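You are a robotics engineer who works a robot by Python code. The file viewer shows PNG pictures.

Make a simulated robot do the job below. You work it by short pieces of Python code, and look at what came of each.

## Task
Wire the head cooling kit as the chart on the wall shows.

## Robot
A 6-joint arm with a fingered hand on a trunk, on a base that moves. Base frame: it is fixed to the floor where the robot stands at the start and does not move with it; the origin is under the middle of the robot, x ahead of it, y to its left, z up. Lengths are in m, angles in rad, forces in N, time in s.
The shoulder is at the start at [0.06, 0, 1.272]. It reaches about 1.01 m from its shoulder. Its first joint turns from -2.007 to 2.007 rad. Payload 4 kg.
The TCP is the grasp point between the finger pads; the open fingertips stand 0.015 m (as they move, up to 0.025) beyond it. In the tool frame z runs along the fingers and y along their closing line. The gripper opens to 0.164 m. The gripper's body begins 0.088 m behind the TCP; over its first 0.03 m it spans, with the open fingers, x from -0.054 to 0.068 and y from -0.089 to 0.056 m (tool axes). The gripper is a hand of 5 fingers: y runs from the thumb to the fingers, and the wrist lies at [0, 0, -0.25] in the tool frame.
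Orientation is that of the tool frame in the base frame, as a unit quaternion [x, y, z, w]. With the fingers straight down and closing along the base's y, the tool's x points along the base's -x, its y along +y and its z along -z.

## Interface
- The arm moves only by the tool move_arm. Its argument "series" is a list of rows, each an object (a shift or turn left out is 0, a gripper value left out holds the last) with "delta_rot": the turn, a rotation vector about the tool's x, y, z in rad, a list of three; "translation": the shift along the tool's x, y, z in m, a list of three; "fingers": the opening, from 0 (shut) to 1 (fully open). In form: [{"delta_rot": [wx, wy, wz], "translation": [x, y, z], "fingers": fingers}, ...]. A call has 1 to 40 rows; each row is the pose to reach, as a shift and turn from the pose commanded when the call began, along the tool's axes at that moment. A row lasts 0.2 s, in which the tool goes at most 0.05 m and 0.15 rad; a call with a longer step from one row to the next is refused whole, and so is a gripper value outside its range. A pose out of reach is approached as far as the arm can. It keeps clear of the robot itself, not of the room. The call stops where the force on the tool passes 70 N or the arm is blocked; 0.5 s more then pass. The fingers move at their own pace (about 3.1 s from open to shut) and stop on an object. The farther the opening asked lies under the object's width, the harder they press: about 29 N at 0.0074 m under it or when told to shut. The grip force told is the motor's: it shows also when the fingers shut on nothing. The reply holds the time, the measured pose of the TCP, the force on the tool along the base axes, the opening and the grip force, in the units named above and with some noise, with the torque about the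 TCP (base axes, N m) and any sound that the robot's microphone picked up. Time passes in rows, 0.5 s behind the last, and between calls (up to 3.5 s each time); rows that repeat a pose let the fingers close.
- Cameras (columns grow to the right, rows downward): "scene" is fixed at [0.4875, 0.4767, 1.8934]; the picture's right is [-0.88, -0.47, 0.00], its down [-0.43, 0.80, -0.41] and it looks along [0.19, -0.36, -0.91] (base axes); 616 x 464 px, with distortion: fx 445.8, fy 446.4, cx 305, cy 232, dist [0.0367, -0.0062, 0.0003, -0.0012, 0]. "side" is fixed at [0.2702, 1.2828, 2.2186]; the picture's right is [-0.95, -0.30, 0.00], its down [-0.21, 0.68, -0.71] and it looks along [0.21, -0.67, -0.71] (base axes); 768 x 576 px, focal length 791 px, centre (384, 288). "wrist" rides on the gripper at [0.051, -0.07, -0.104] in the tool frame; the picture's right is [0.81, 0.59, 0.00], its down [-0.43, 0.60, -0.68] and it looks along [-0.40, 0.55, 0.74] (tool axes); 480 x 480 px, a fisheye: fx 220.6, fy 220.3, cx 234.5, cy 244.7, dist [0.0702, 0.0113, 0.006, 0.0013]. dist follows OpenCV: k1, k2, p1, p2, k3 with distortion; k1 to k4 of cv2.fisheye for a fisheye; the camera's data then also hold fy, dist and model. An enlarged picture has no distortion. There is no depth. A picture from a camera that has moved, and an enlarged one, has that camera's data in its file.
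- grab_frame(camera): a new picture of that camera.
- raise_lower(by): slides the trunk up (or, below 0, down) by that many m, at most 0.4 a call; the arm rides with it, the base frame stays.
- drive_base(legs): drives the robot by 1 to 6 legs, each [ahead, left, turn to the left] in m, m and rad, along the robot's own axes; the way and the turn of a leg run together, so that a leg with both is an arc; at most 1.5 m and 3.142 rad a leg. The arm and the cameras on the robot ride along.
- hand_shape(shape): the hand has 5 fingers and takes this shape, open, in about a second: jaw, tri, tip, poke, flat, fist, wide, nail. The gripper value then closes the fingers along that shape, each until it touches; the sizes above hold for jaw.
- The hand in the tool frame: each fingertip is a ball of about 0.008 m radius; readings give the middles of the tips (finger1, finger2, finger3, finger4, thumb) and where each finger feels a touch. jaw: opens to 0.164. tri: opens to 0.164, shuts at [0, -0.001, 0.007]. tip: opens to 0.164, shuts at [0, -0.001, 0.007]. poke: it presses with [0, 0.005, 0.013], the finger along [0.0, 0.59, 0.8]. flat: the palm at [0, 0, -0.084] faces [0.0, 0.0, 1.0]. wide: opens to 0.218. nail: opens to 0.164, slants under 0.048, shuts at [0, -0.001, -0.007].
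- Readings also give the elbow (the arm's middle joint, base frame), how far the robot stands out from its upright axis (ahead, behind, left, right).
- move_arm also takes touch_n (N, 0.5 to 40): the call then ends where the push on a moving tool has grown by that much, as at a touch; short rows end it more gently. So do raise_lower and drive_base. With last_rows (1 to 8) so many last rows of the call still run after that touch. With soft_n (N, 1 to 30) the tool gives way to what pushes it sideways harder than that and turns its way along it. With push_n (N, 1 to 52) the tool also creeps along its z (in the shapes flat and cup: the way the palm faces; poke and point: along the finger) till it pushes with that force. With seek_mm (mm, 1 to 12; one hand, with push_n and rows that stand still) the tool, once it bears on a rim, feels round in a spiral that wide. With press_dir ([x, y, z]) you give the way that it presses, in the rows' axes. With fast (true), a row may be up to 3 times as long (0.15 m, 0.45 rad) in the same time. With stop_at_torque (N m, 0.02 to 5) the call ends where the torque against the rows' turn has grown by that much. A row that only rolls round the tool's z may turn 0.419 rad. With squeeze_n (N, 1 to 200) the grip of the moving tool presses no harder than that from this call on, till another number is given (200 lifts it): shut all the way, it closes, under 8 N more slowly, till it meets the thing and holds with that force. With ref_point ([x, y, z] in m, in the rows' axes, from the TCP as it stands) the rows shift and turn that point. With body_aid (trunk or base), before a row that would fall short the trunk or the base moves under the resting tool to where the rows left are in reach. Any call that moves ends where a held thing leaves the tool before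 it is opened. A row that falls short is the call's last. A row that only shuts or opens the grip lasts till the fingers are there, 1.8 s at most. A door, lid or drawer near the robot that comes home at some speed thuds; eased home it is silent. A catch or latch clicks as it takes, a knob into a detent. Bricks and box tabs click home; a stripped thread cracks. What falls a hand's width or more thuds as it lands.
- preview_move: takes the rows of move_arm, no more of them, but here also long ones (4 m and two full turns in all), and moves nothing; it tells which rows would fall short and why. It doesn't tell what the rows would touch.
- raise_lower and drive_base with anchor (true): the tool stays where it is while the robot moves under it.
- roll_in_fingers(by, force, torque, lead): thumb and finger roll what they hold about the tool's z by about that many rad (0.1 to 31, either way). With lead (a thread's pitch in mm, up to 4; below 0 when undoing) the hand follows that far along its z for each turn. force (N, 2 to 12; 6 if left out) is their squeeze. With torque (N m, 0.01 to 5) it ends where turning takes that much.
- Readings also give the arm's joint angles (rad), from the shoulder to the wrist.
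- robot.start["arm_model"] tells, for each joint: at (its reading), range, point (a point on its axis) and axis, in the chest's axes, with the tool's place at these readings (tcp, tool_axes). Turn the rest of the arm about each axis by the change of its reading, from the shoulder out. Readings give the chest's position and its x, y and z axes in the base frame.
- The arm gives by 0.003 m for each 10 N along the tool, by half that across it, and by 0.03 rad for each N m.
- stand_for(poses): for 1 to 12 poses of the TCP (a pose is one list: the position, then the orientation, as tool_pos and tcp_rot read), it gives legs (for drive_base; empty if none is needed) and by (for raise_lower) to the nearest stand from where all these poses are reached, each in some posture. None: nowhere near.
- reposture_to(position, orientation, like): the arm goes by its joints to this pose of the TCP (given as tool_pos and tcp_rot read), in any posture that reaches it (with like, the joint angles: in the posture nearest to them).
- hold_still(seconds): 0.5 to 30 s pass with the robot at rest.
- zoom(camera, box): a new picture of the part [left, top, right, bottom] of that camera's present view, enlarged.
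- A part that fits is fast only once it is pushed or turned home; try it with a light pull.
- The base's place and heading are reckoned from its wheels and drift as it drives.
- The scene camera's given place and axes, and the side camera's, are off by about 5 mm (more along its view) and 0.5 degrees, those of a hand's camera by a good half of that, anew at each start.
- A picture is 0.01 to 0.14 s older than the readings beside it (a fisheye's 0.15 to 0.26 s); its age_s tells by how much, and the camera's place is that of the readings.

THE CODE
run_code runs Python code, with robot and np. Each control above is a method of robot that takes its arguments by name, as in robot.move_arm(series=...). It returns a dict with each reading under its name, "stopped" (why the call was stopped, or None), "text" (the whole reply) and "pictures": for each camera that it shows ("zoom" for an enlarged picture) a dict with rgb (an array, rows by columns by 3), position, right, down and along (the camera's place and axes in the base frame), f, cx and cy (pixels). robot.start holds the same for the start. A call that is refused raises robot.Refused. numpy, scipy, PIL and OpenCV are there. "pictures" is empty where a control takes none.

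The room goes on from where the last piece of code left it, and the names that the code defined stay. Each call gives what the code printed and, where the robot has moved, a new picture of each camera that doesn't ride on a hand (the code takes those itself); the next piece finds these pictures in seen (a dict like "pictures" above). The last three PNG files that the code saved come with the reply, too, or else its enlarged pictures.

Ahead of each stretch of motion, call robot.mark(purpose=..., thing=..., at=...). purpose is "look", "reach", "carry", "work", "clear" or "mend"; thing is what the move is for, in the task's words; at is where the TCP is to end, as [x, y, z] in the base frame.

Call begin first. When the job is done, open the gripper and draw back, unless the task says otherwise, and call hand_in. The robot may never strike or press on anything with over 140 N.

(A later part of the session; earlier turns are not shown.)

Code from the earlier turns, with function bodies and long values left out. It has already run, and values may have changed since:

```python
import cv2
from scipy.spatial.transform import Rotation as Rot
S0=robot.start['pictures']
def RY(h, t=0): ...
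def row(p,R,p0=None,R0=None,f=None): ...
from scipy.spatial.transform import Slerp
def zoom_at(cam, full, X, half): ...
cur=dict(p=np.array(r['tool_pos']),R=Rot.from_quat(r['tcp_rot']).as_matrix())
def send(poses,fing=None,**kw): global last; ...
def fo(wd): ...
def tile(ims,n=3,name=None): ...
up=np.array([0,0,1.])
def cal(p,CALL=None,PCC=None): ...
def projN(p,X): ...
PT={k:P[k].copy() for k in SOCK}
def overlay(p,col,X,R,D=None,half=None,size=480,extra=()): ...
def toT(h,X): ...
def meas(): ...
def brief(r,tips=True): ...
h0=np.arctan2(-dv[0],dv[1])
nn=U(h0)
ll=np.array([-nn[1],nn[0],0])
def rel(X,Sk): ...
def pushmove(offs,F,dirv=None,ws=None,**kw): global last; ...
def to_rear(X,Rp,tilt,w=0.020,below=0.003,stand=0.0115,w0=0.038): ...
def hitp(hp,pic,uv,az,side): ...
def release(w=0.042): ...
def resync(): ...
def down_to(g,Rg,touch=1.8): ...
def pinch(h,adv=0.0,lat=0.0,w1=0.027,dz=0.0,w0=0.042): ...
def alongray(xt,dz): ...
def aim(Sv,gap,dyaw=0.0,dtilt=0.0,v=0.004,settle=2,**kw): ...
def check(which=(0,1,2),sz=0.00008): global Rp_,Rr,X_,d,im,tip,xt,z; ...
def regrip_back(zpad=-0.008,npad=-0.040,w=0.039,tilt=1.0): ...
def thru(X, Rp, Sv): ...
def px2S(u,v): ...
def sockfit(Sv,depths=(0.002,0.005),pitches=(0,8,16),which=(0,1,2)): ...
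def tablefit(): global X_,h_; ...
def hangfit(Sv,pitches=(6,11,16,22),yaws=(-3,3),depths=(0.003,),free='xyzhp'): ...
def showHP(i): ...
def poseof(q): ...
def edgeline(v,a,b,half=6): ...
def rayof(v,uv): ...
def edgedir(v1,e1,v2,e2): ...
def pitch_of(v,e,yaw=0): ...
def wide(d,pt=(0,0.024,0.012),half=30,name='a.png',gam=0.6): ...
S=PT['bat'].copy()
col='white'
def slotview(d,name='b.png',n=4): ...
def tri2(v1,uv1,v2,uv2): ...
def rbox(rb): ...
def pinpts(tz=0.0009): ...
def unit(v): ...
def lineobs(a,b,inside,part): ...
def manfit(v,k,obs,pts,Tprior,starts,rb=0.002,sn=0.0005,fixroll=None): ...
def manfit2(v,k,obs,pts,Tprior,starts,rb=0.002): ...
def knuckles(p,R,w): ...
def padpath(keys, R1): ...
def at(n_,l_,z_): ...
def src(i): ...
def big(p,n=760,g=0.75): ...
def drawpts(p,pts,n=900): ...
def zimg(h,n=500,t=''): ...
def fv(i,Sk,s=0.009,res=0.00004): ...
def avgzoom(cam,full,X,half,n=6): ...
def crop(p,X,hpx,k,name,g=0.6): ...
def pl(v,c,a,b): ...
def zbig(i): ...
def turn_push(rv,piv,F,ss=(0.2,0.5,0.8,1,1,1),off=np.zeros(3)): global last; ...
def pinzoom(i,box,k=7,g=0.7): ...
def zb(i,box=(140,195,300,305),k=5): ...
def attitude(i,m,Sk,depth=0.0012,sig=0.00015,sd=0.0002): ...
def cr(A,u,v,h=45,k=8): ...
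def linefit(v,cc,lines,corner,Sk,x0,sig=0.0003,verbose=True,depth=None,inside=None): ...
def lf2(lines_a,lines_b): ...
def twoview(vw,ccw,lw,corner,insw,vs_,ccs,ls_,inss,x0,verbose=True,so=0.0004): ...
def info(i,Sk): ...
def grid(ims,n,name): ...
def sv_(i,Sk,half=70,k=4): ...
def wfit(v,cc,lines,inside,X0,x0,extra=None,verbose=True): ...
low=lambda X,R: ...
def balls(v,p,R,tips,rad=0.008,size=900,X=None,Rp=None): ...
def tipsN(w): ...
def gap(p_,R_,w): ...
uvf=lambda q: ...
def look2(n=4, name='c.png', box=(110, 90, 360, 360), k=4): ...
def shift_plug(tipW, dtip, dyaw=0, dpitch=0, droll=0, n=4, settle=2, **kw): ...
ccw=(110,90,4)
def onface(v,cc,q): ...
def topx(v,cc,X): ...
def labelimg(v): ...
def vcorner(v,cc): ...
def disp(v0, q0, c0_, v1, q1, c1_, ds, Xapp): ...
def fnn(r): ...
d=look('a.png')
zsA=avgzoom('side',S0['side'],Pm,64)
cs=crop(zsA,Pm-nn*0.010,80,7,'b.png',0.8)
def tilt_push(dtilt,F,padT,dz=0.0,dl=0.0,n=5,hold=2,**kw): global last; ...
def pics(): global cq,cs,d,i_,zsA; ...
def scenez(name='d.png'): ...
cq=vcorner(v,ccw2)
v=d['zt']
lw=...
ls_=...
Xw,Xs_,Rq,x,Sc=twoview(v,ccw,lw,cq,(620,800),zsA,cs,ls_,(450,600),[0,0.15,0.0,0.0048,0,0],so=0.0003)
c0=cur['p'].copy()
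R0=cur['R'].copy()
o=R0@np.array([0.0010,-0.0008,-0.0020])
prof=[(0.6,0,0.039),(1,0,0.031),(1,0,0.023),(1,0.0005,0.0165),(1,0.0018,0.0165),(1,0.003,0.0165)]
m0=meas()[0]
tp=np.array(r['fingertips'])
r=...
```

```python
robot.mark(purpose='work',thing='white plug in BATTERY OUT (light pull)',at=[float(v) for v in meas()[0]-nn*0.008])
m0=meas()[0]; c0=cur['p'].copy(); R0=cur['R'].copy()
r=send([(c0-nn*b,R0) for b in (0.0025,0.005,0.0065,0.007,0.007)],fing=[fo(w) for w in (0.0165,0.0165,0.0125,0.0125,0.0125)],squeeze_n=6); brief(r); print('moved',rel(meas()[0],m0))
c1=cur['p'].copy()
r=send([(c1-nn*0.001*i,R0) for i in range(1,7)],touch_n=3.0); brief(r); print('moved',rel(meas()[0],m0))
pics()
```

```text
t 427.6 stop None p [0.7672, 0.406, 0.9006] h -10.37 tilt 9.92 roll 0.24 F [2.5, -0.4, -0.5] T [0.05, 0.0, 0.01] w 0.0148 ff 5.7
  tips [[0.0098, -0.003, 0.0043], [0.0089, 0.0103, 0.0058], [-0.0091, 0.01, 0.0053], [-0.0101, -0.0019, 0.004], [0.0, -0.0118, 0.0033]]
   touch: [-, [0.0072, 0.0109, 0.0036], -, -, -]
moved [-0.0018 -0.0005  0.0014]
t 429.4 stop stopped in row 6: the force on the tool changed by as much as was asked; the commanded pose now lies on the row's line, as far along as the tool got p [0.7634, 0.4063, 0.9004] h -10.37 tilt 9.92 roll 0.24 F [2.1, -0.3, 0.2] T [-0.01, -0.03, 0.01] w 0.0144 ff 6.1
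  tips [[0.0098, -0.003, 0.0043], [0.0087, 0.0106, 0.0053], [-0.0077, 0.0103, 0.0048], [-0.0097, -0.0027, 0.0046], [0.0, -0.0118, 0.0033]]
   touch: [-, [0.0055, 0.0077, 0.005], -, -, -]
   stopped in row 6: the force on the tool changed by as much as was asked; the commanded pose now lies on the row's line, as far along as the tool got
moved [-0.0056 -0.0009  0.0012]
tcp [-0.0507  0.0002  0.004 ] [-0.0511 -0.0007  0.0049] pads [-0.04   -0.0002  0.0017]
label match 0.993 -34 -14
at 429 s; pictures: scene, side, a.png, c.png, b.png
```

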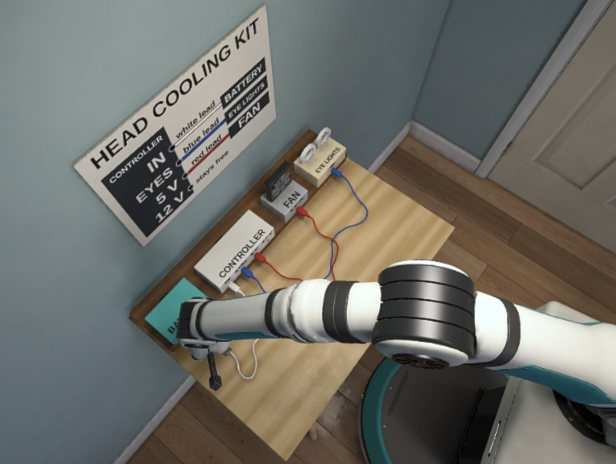

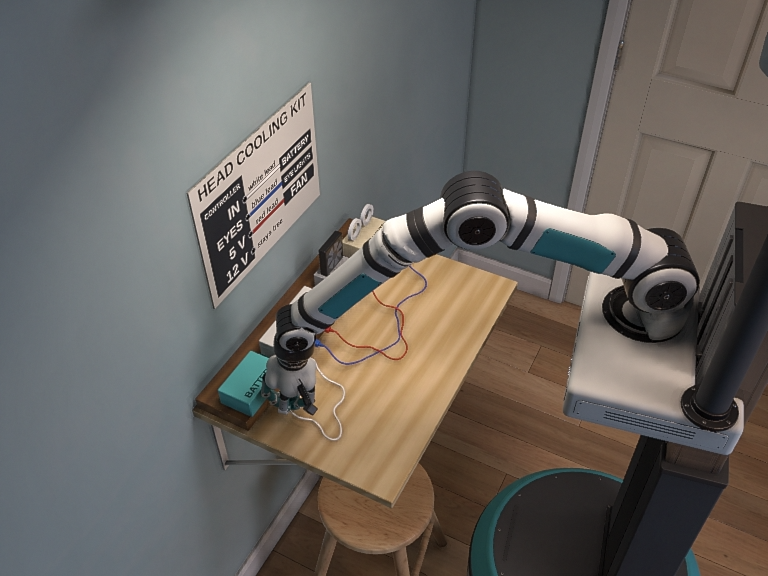

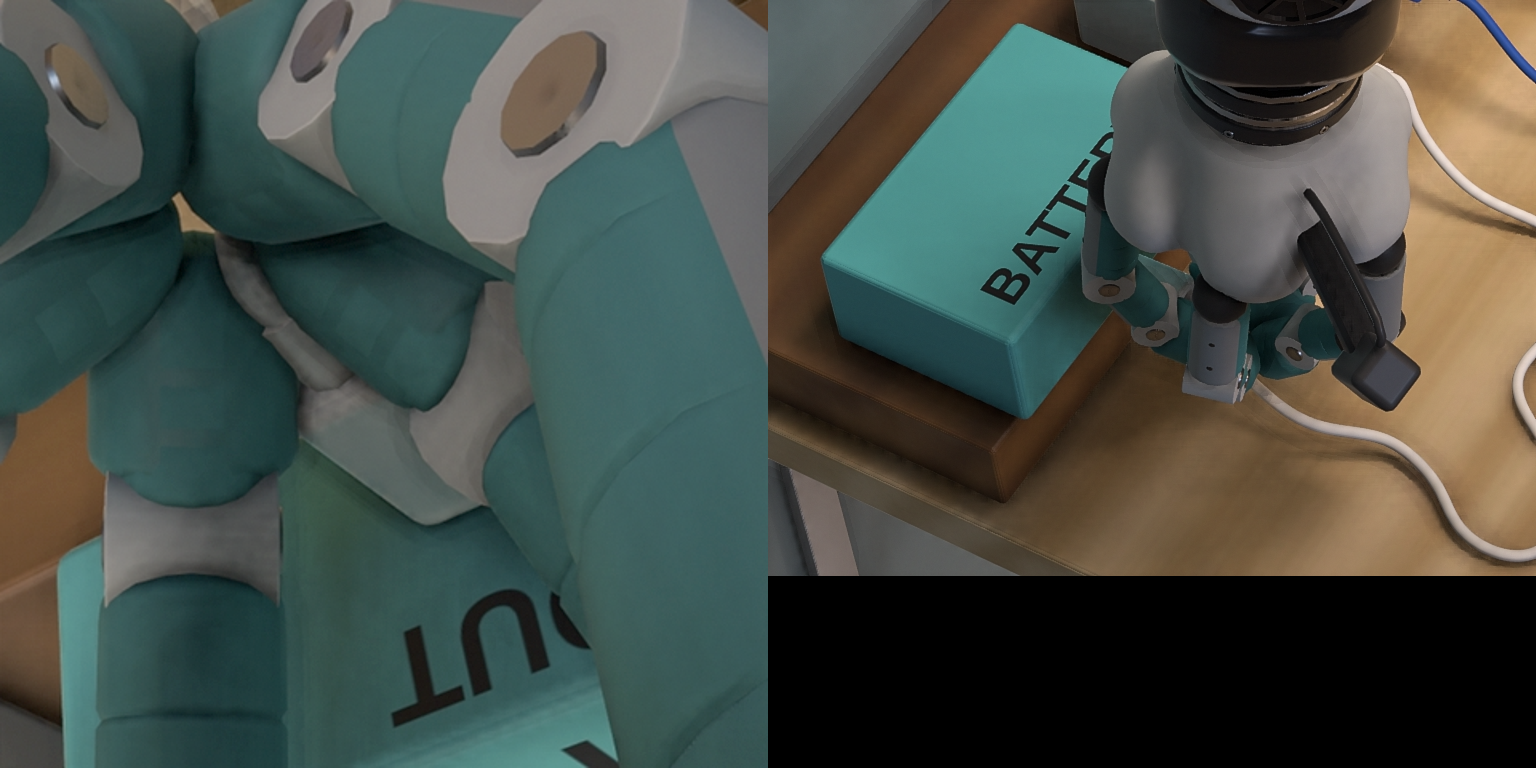

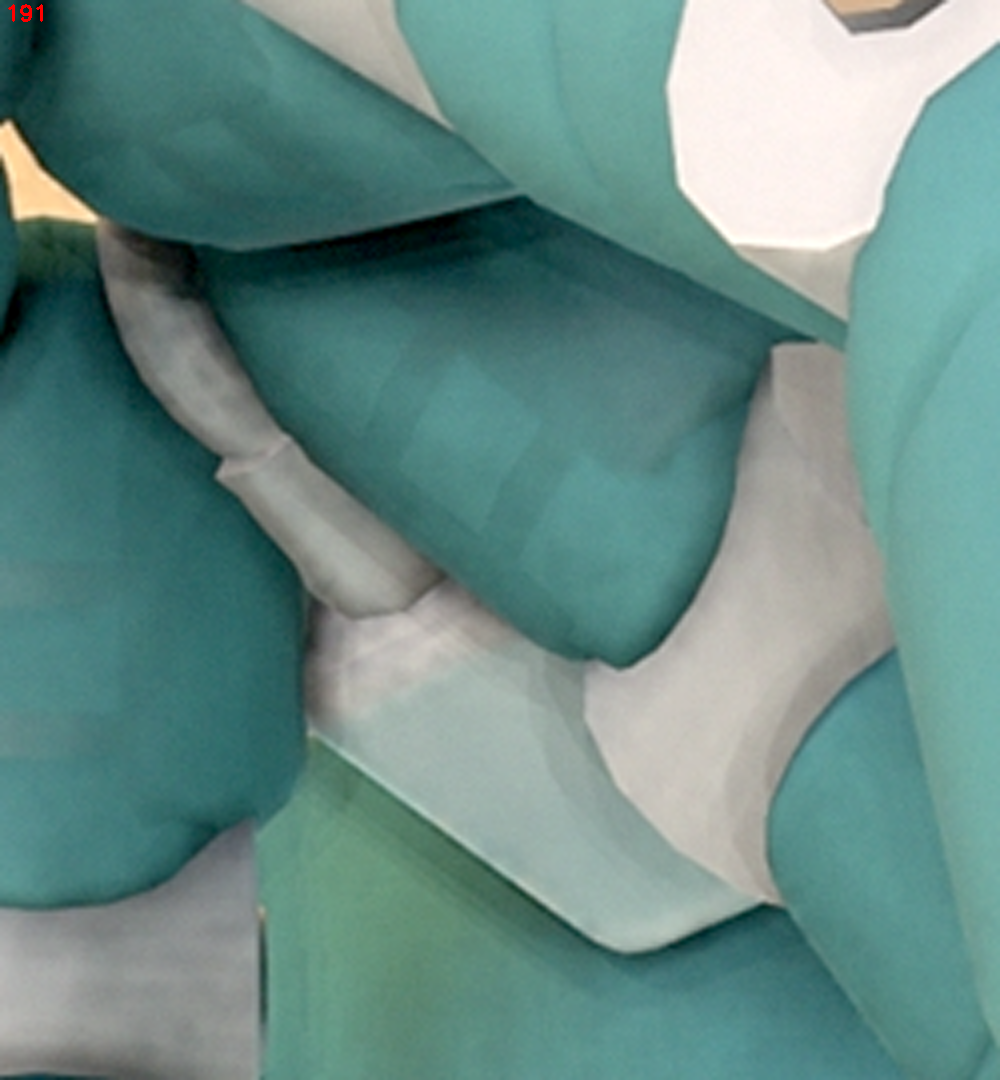

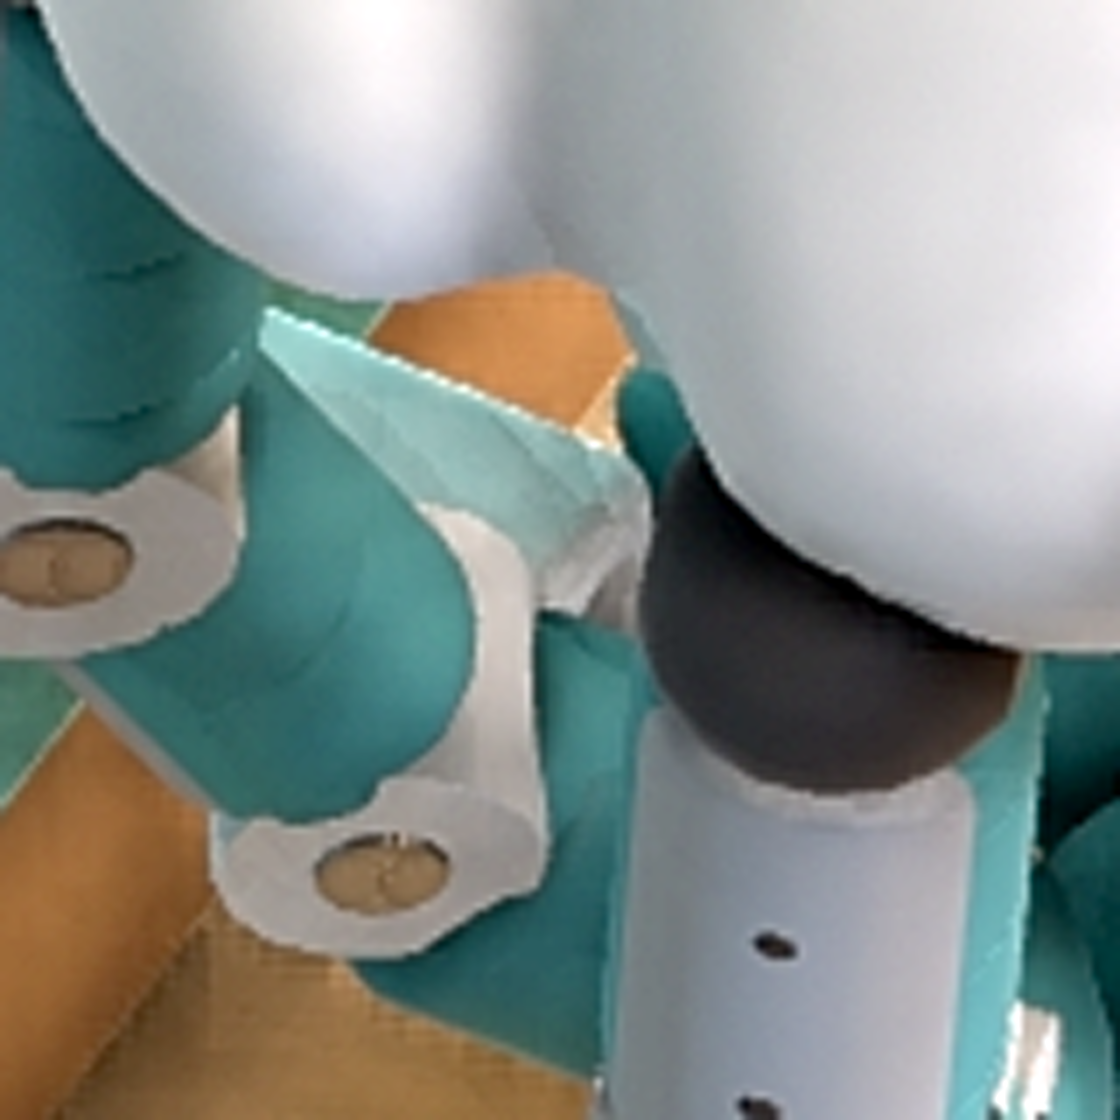

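```python
c0=cur['p'].copy(); R0=cur['R'].copy()
ps0=[(c0+nn*0.0005,R0),(c0-nn*0.002,R0),(c0-nn*0.005+up*0.001,R0),(c0-nn*0.009+up*0.007,R0),(c0-nn*0.014+up*0.020,R0),(c0-nn*0.021+up*0.038,R0)]
fg0=[fo(x) for x in (0.024,0.034,0.044,0.046,0.05,0.058)]
end=np.array([0.56,0.40,1.08]); Re=RY(h0,np.radians(5))
pa=ps0[-1][0]; ps1=[]
for s in (0.10,0.22,0.36,0.5,0.64,0.77,0.88,0.96,1.0):
    mid=pa+np.array([-0.035,0,0.11]); ps1.append(((1-s)**2*pa+2*s*(1-s)*mid+s*s*end,Slerp([0,1],Rot.from_matrix(np.array([R0,Re])))(s).as_matrix()))
fg1=list(np.linspace(fo(0.068),0.9,len(ps1)))
ps=ps0+ps1; fg=fg0+fg1
print([round(float(np.linalg.norm(ps[i+1][0]-ps[i][0])),3) for i in range(len(ps)-1)])
pv=robot.preview_move(series=[row(*x_) for x_ in ps])['text']; print(pv.split('\n')[0]); assert 'every row is in reach' in pv
ps.append(ps[-1]); fg.append(1.0)
robot.mark(purpose='clear',thing='white plug in BATTERY OUT',at=[float(v) for v in end])
r=send(ps,fing=fg,squeeze_n=200); brief(r)
```

```text
[0.002, 0.003, 0.007, 0.014, 0.019, 0.023, 0.027, 0.031, 0.032, 0.033, 0.033, 0.03, 0.023, 0.012]
every row is in reach
t 434.6 stop None p [0.5608, 0.402, 1.0779] h -10.15 tilt 5.21 roll -0.03 F [0.0, -0.4, 0.6] T [0.02, 0.02, -0.01] w 0.1643 ff 0.0
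  tips [[0.0865, -0.0278, 0.0063], [0.0533, 0.0723, 0.0071], [-0.0532, 0.0729, 0.0068], [-0.0866, -0.028, 0.0072], [0.0, -0.091, 0.0074]]
at 435 s; pictures: scene, side
```

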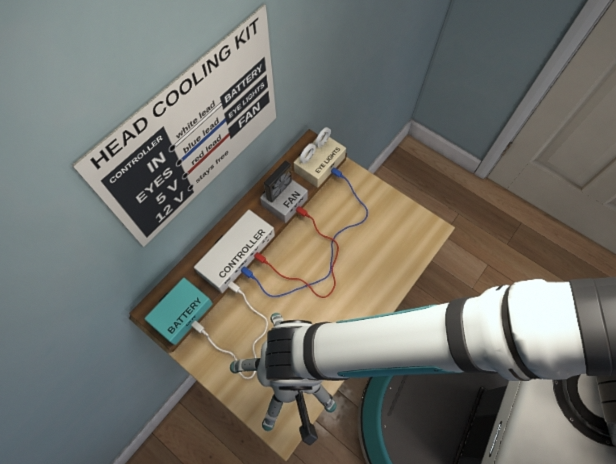

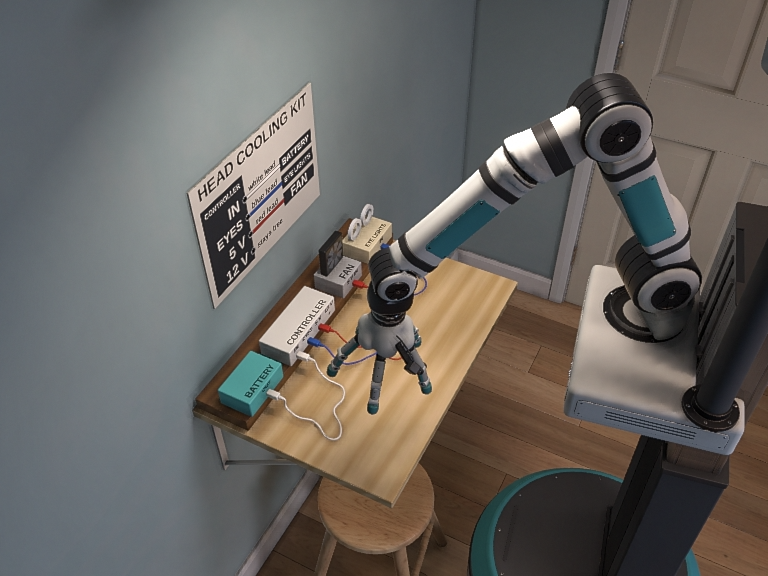

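```python
def cr2(cam,X,half,hpx,k,lab):
    z=zoom_at(cam,S0[cam],X,half); u=projN(cal(z),X); x0,y0=int(u[0]-hpx),int(u[1]-hpx); A=z['rgb'][y0:y0+2*hpx,x0:x0+2*hpx]
    A=np.ascontiguousarray(cv2.resize((255*(A/255.)**0.85).astype(np.uint8),(k,k),interpolation=cv2.INTER_CUBIC)); cv2.putText(A,lab,(5,22),0,0.7,(255,0,255),2); return A
ks=['bat','IN','EYES','5V','12V','fan','eye']
grid([cr2('scene',PT[k]-nn*0.012,45,80,460,k) for k in ks],4,'a.png')
grid([cr2('side',PT[k]-nn*0.012,64,85,460,k) for k in ks],4,'b.png')
z1=robot.zoom(camera='scene',box=[60,0,400,380])['pictures']['zoom']; w=robot.grab_frame(camera='wrist')['pictures']['wrist']
tile([big(z1,1000),big(w,900)],2,'c.png');
```

```text
at 435 s; pictures: a.png, b.png, c.png
```

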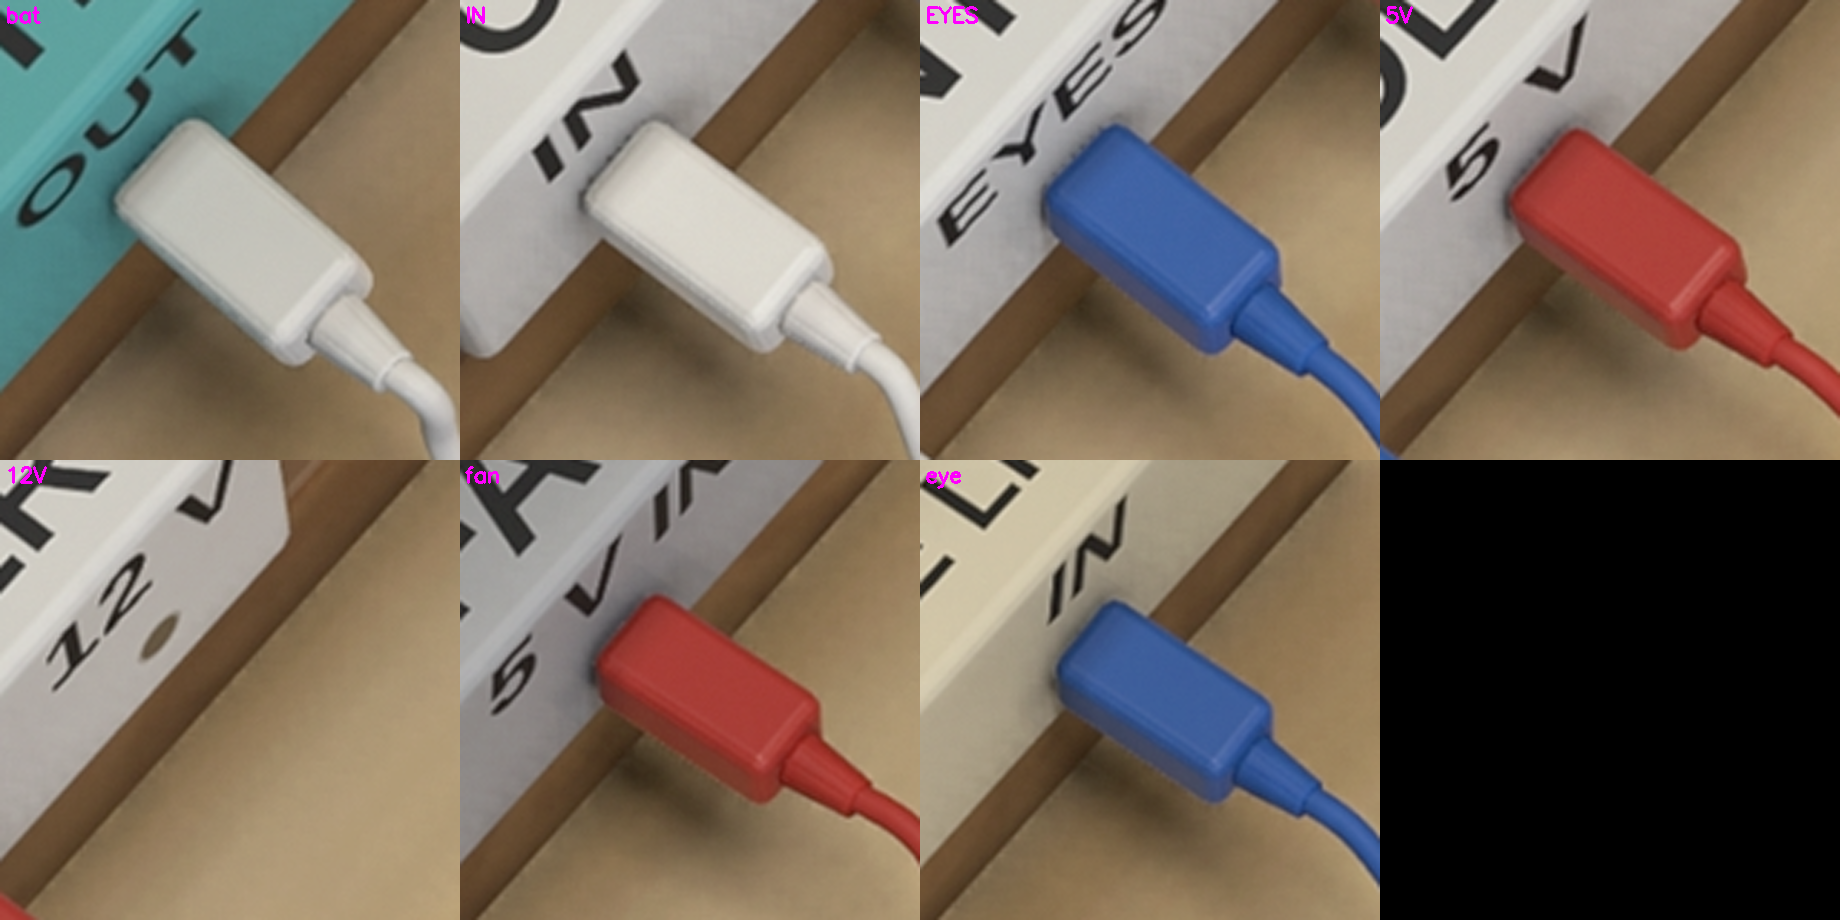

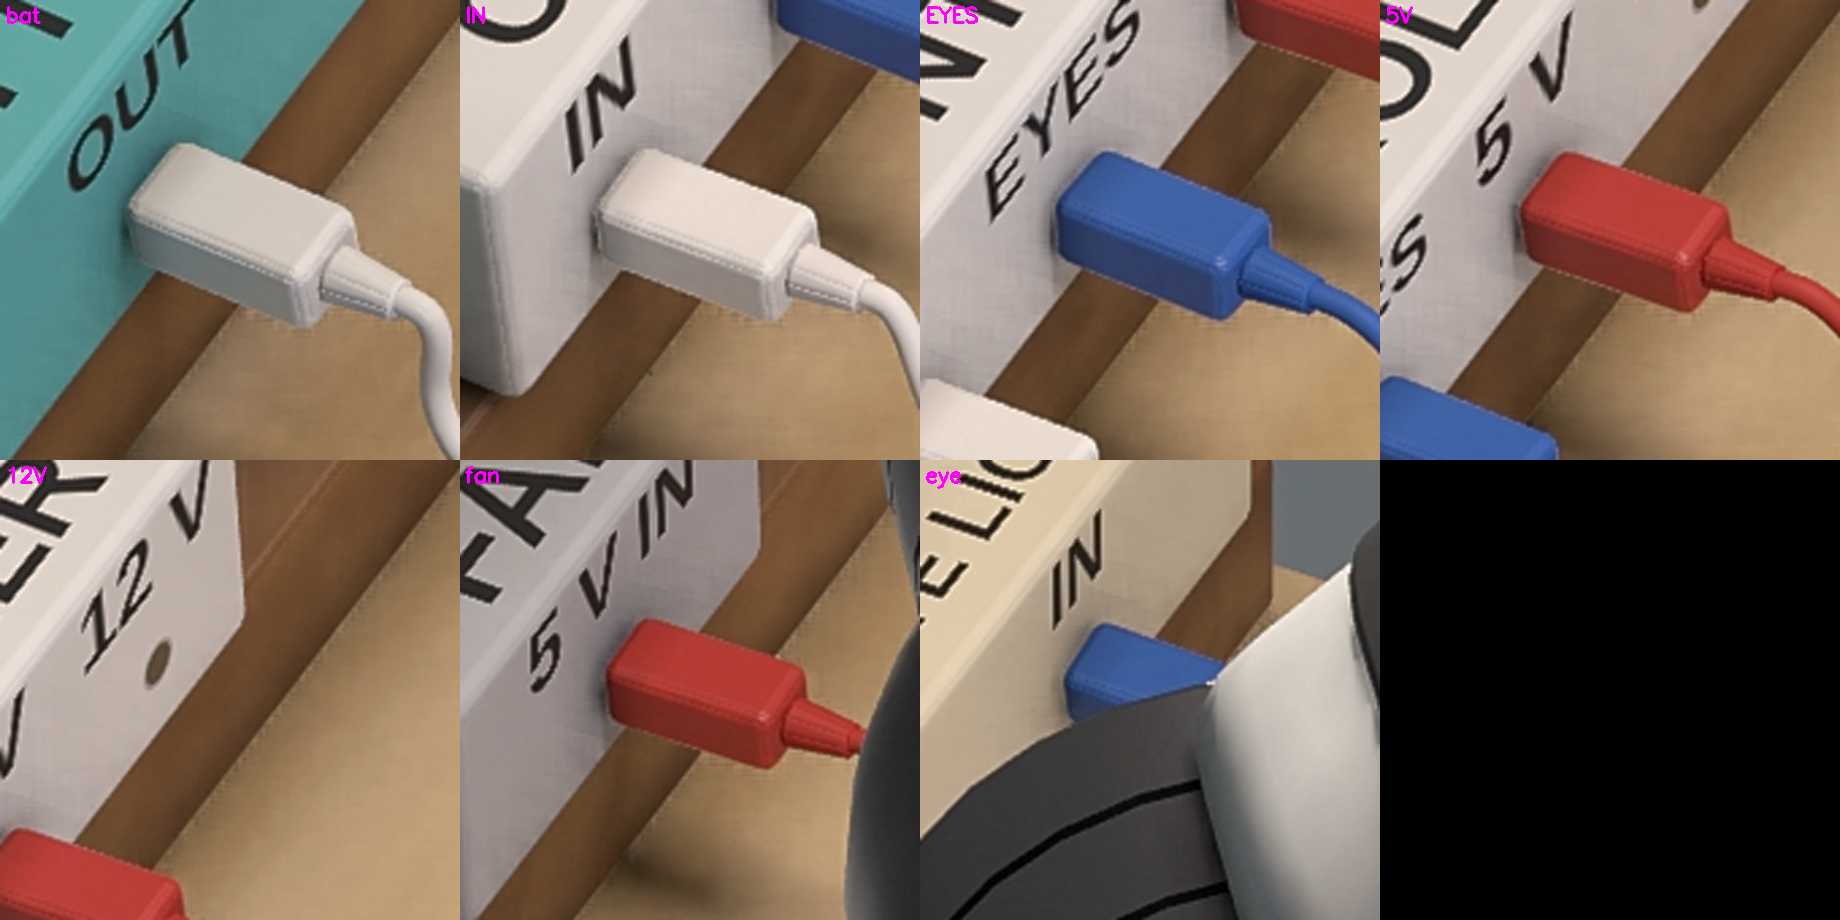

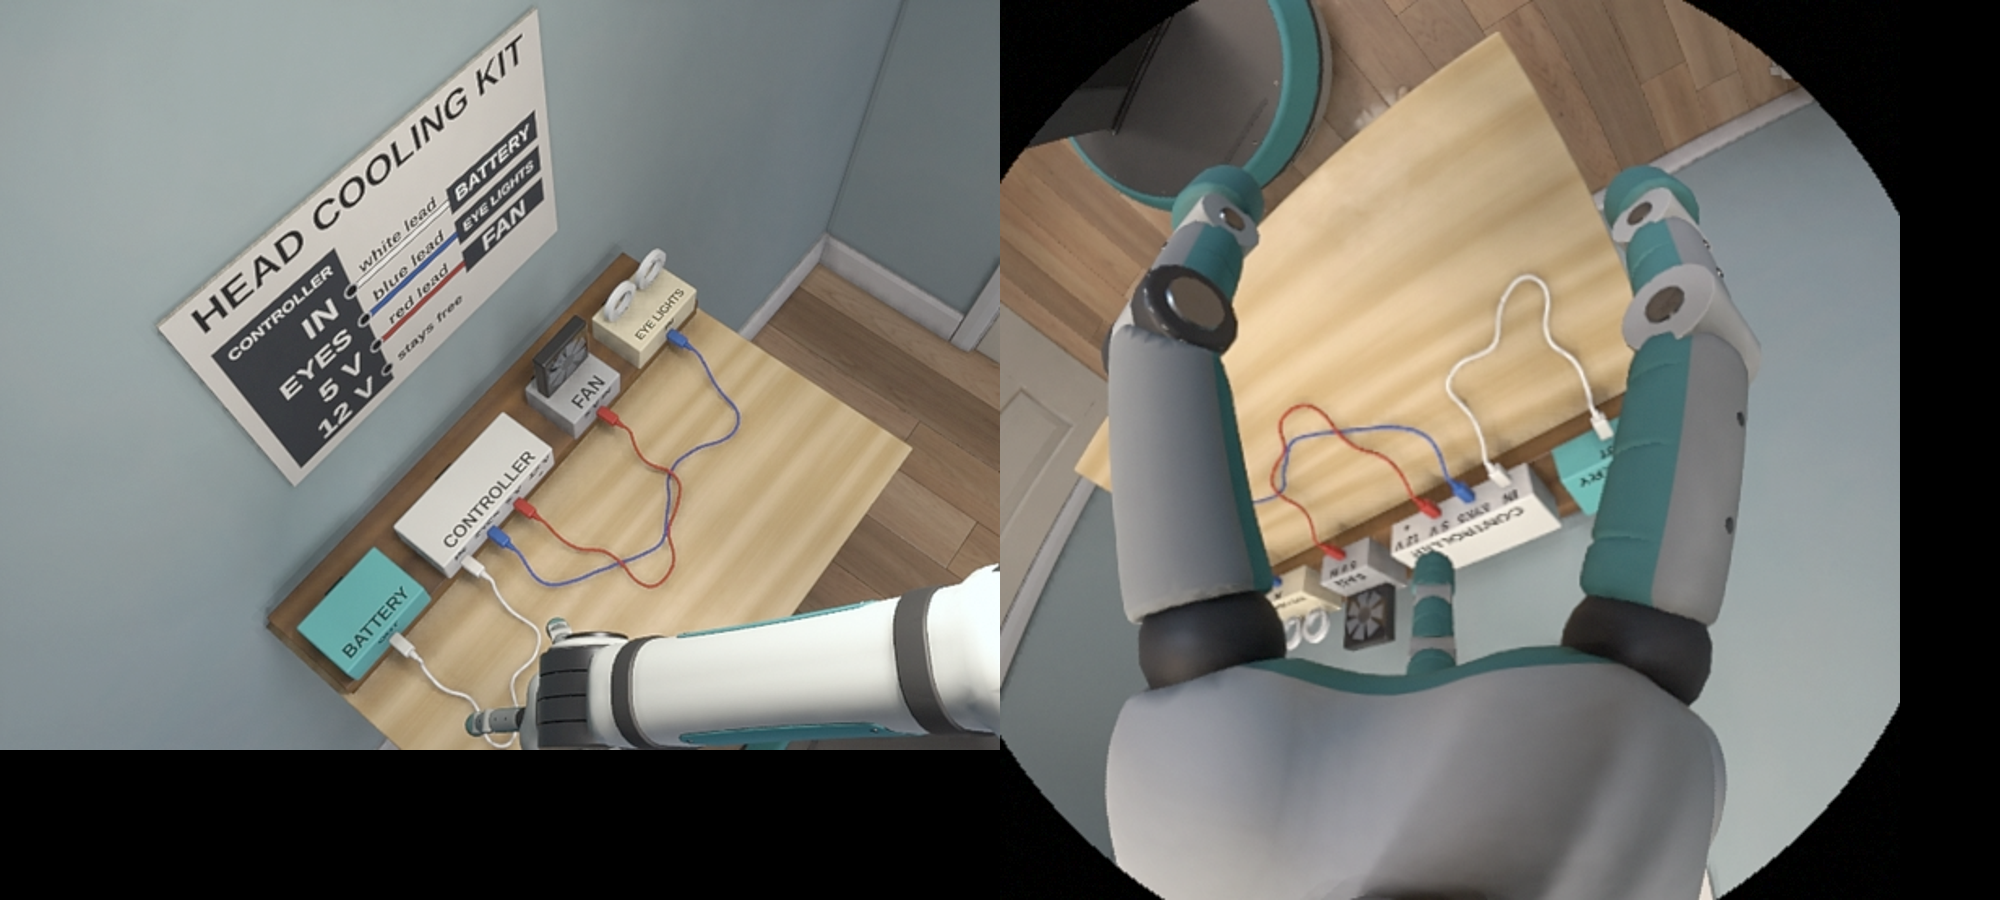

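Request:
hand_in()

```text
Handed in.
```

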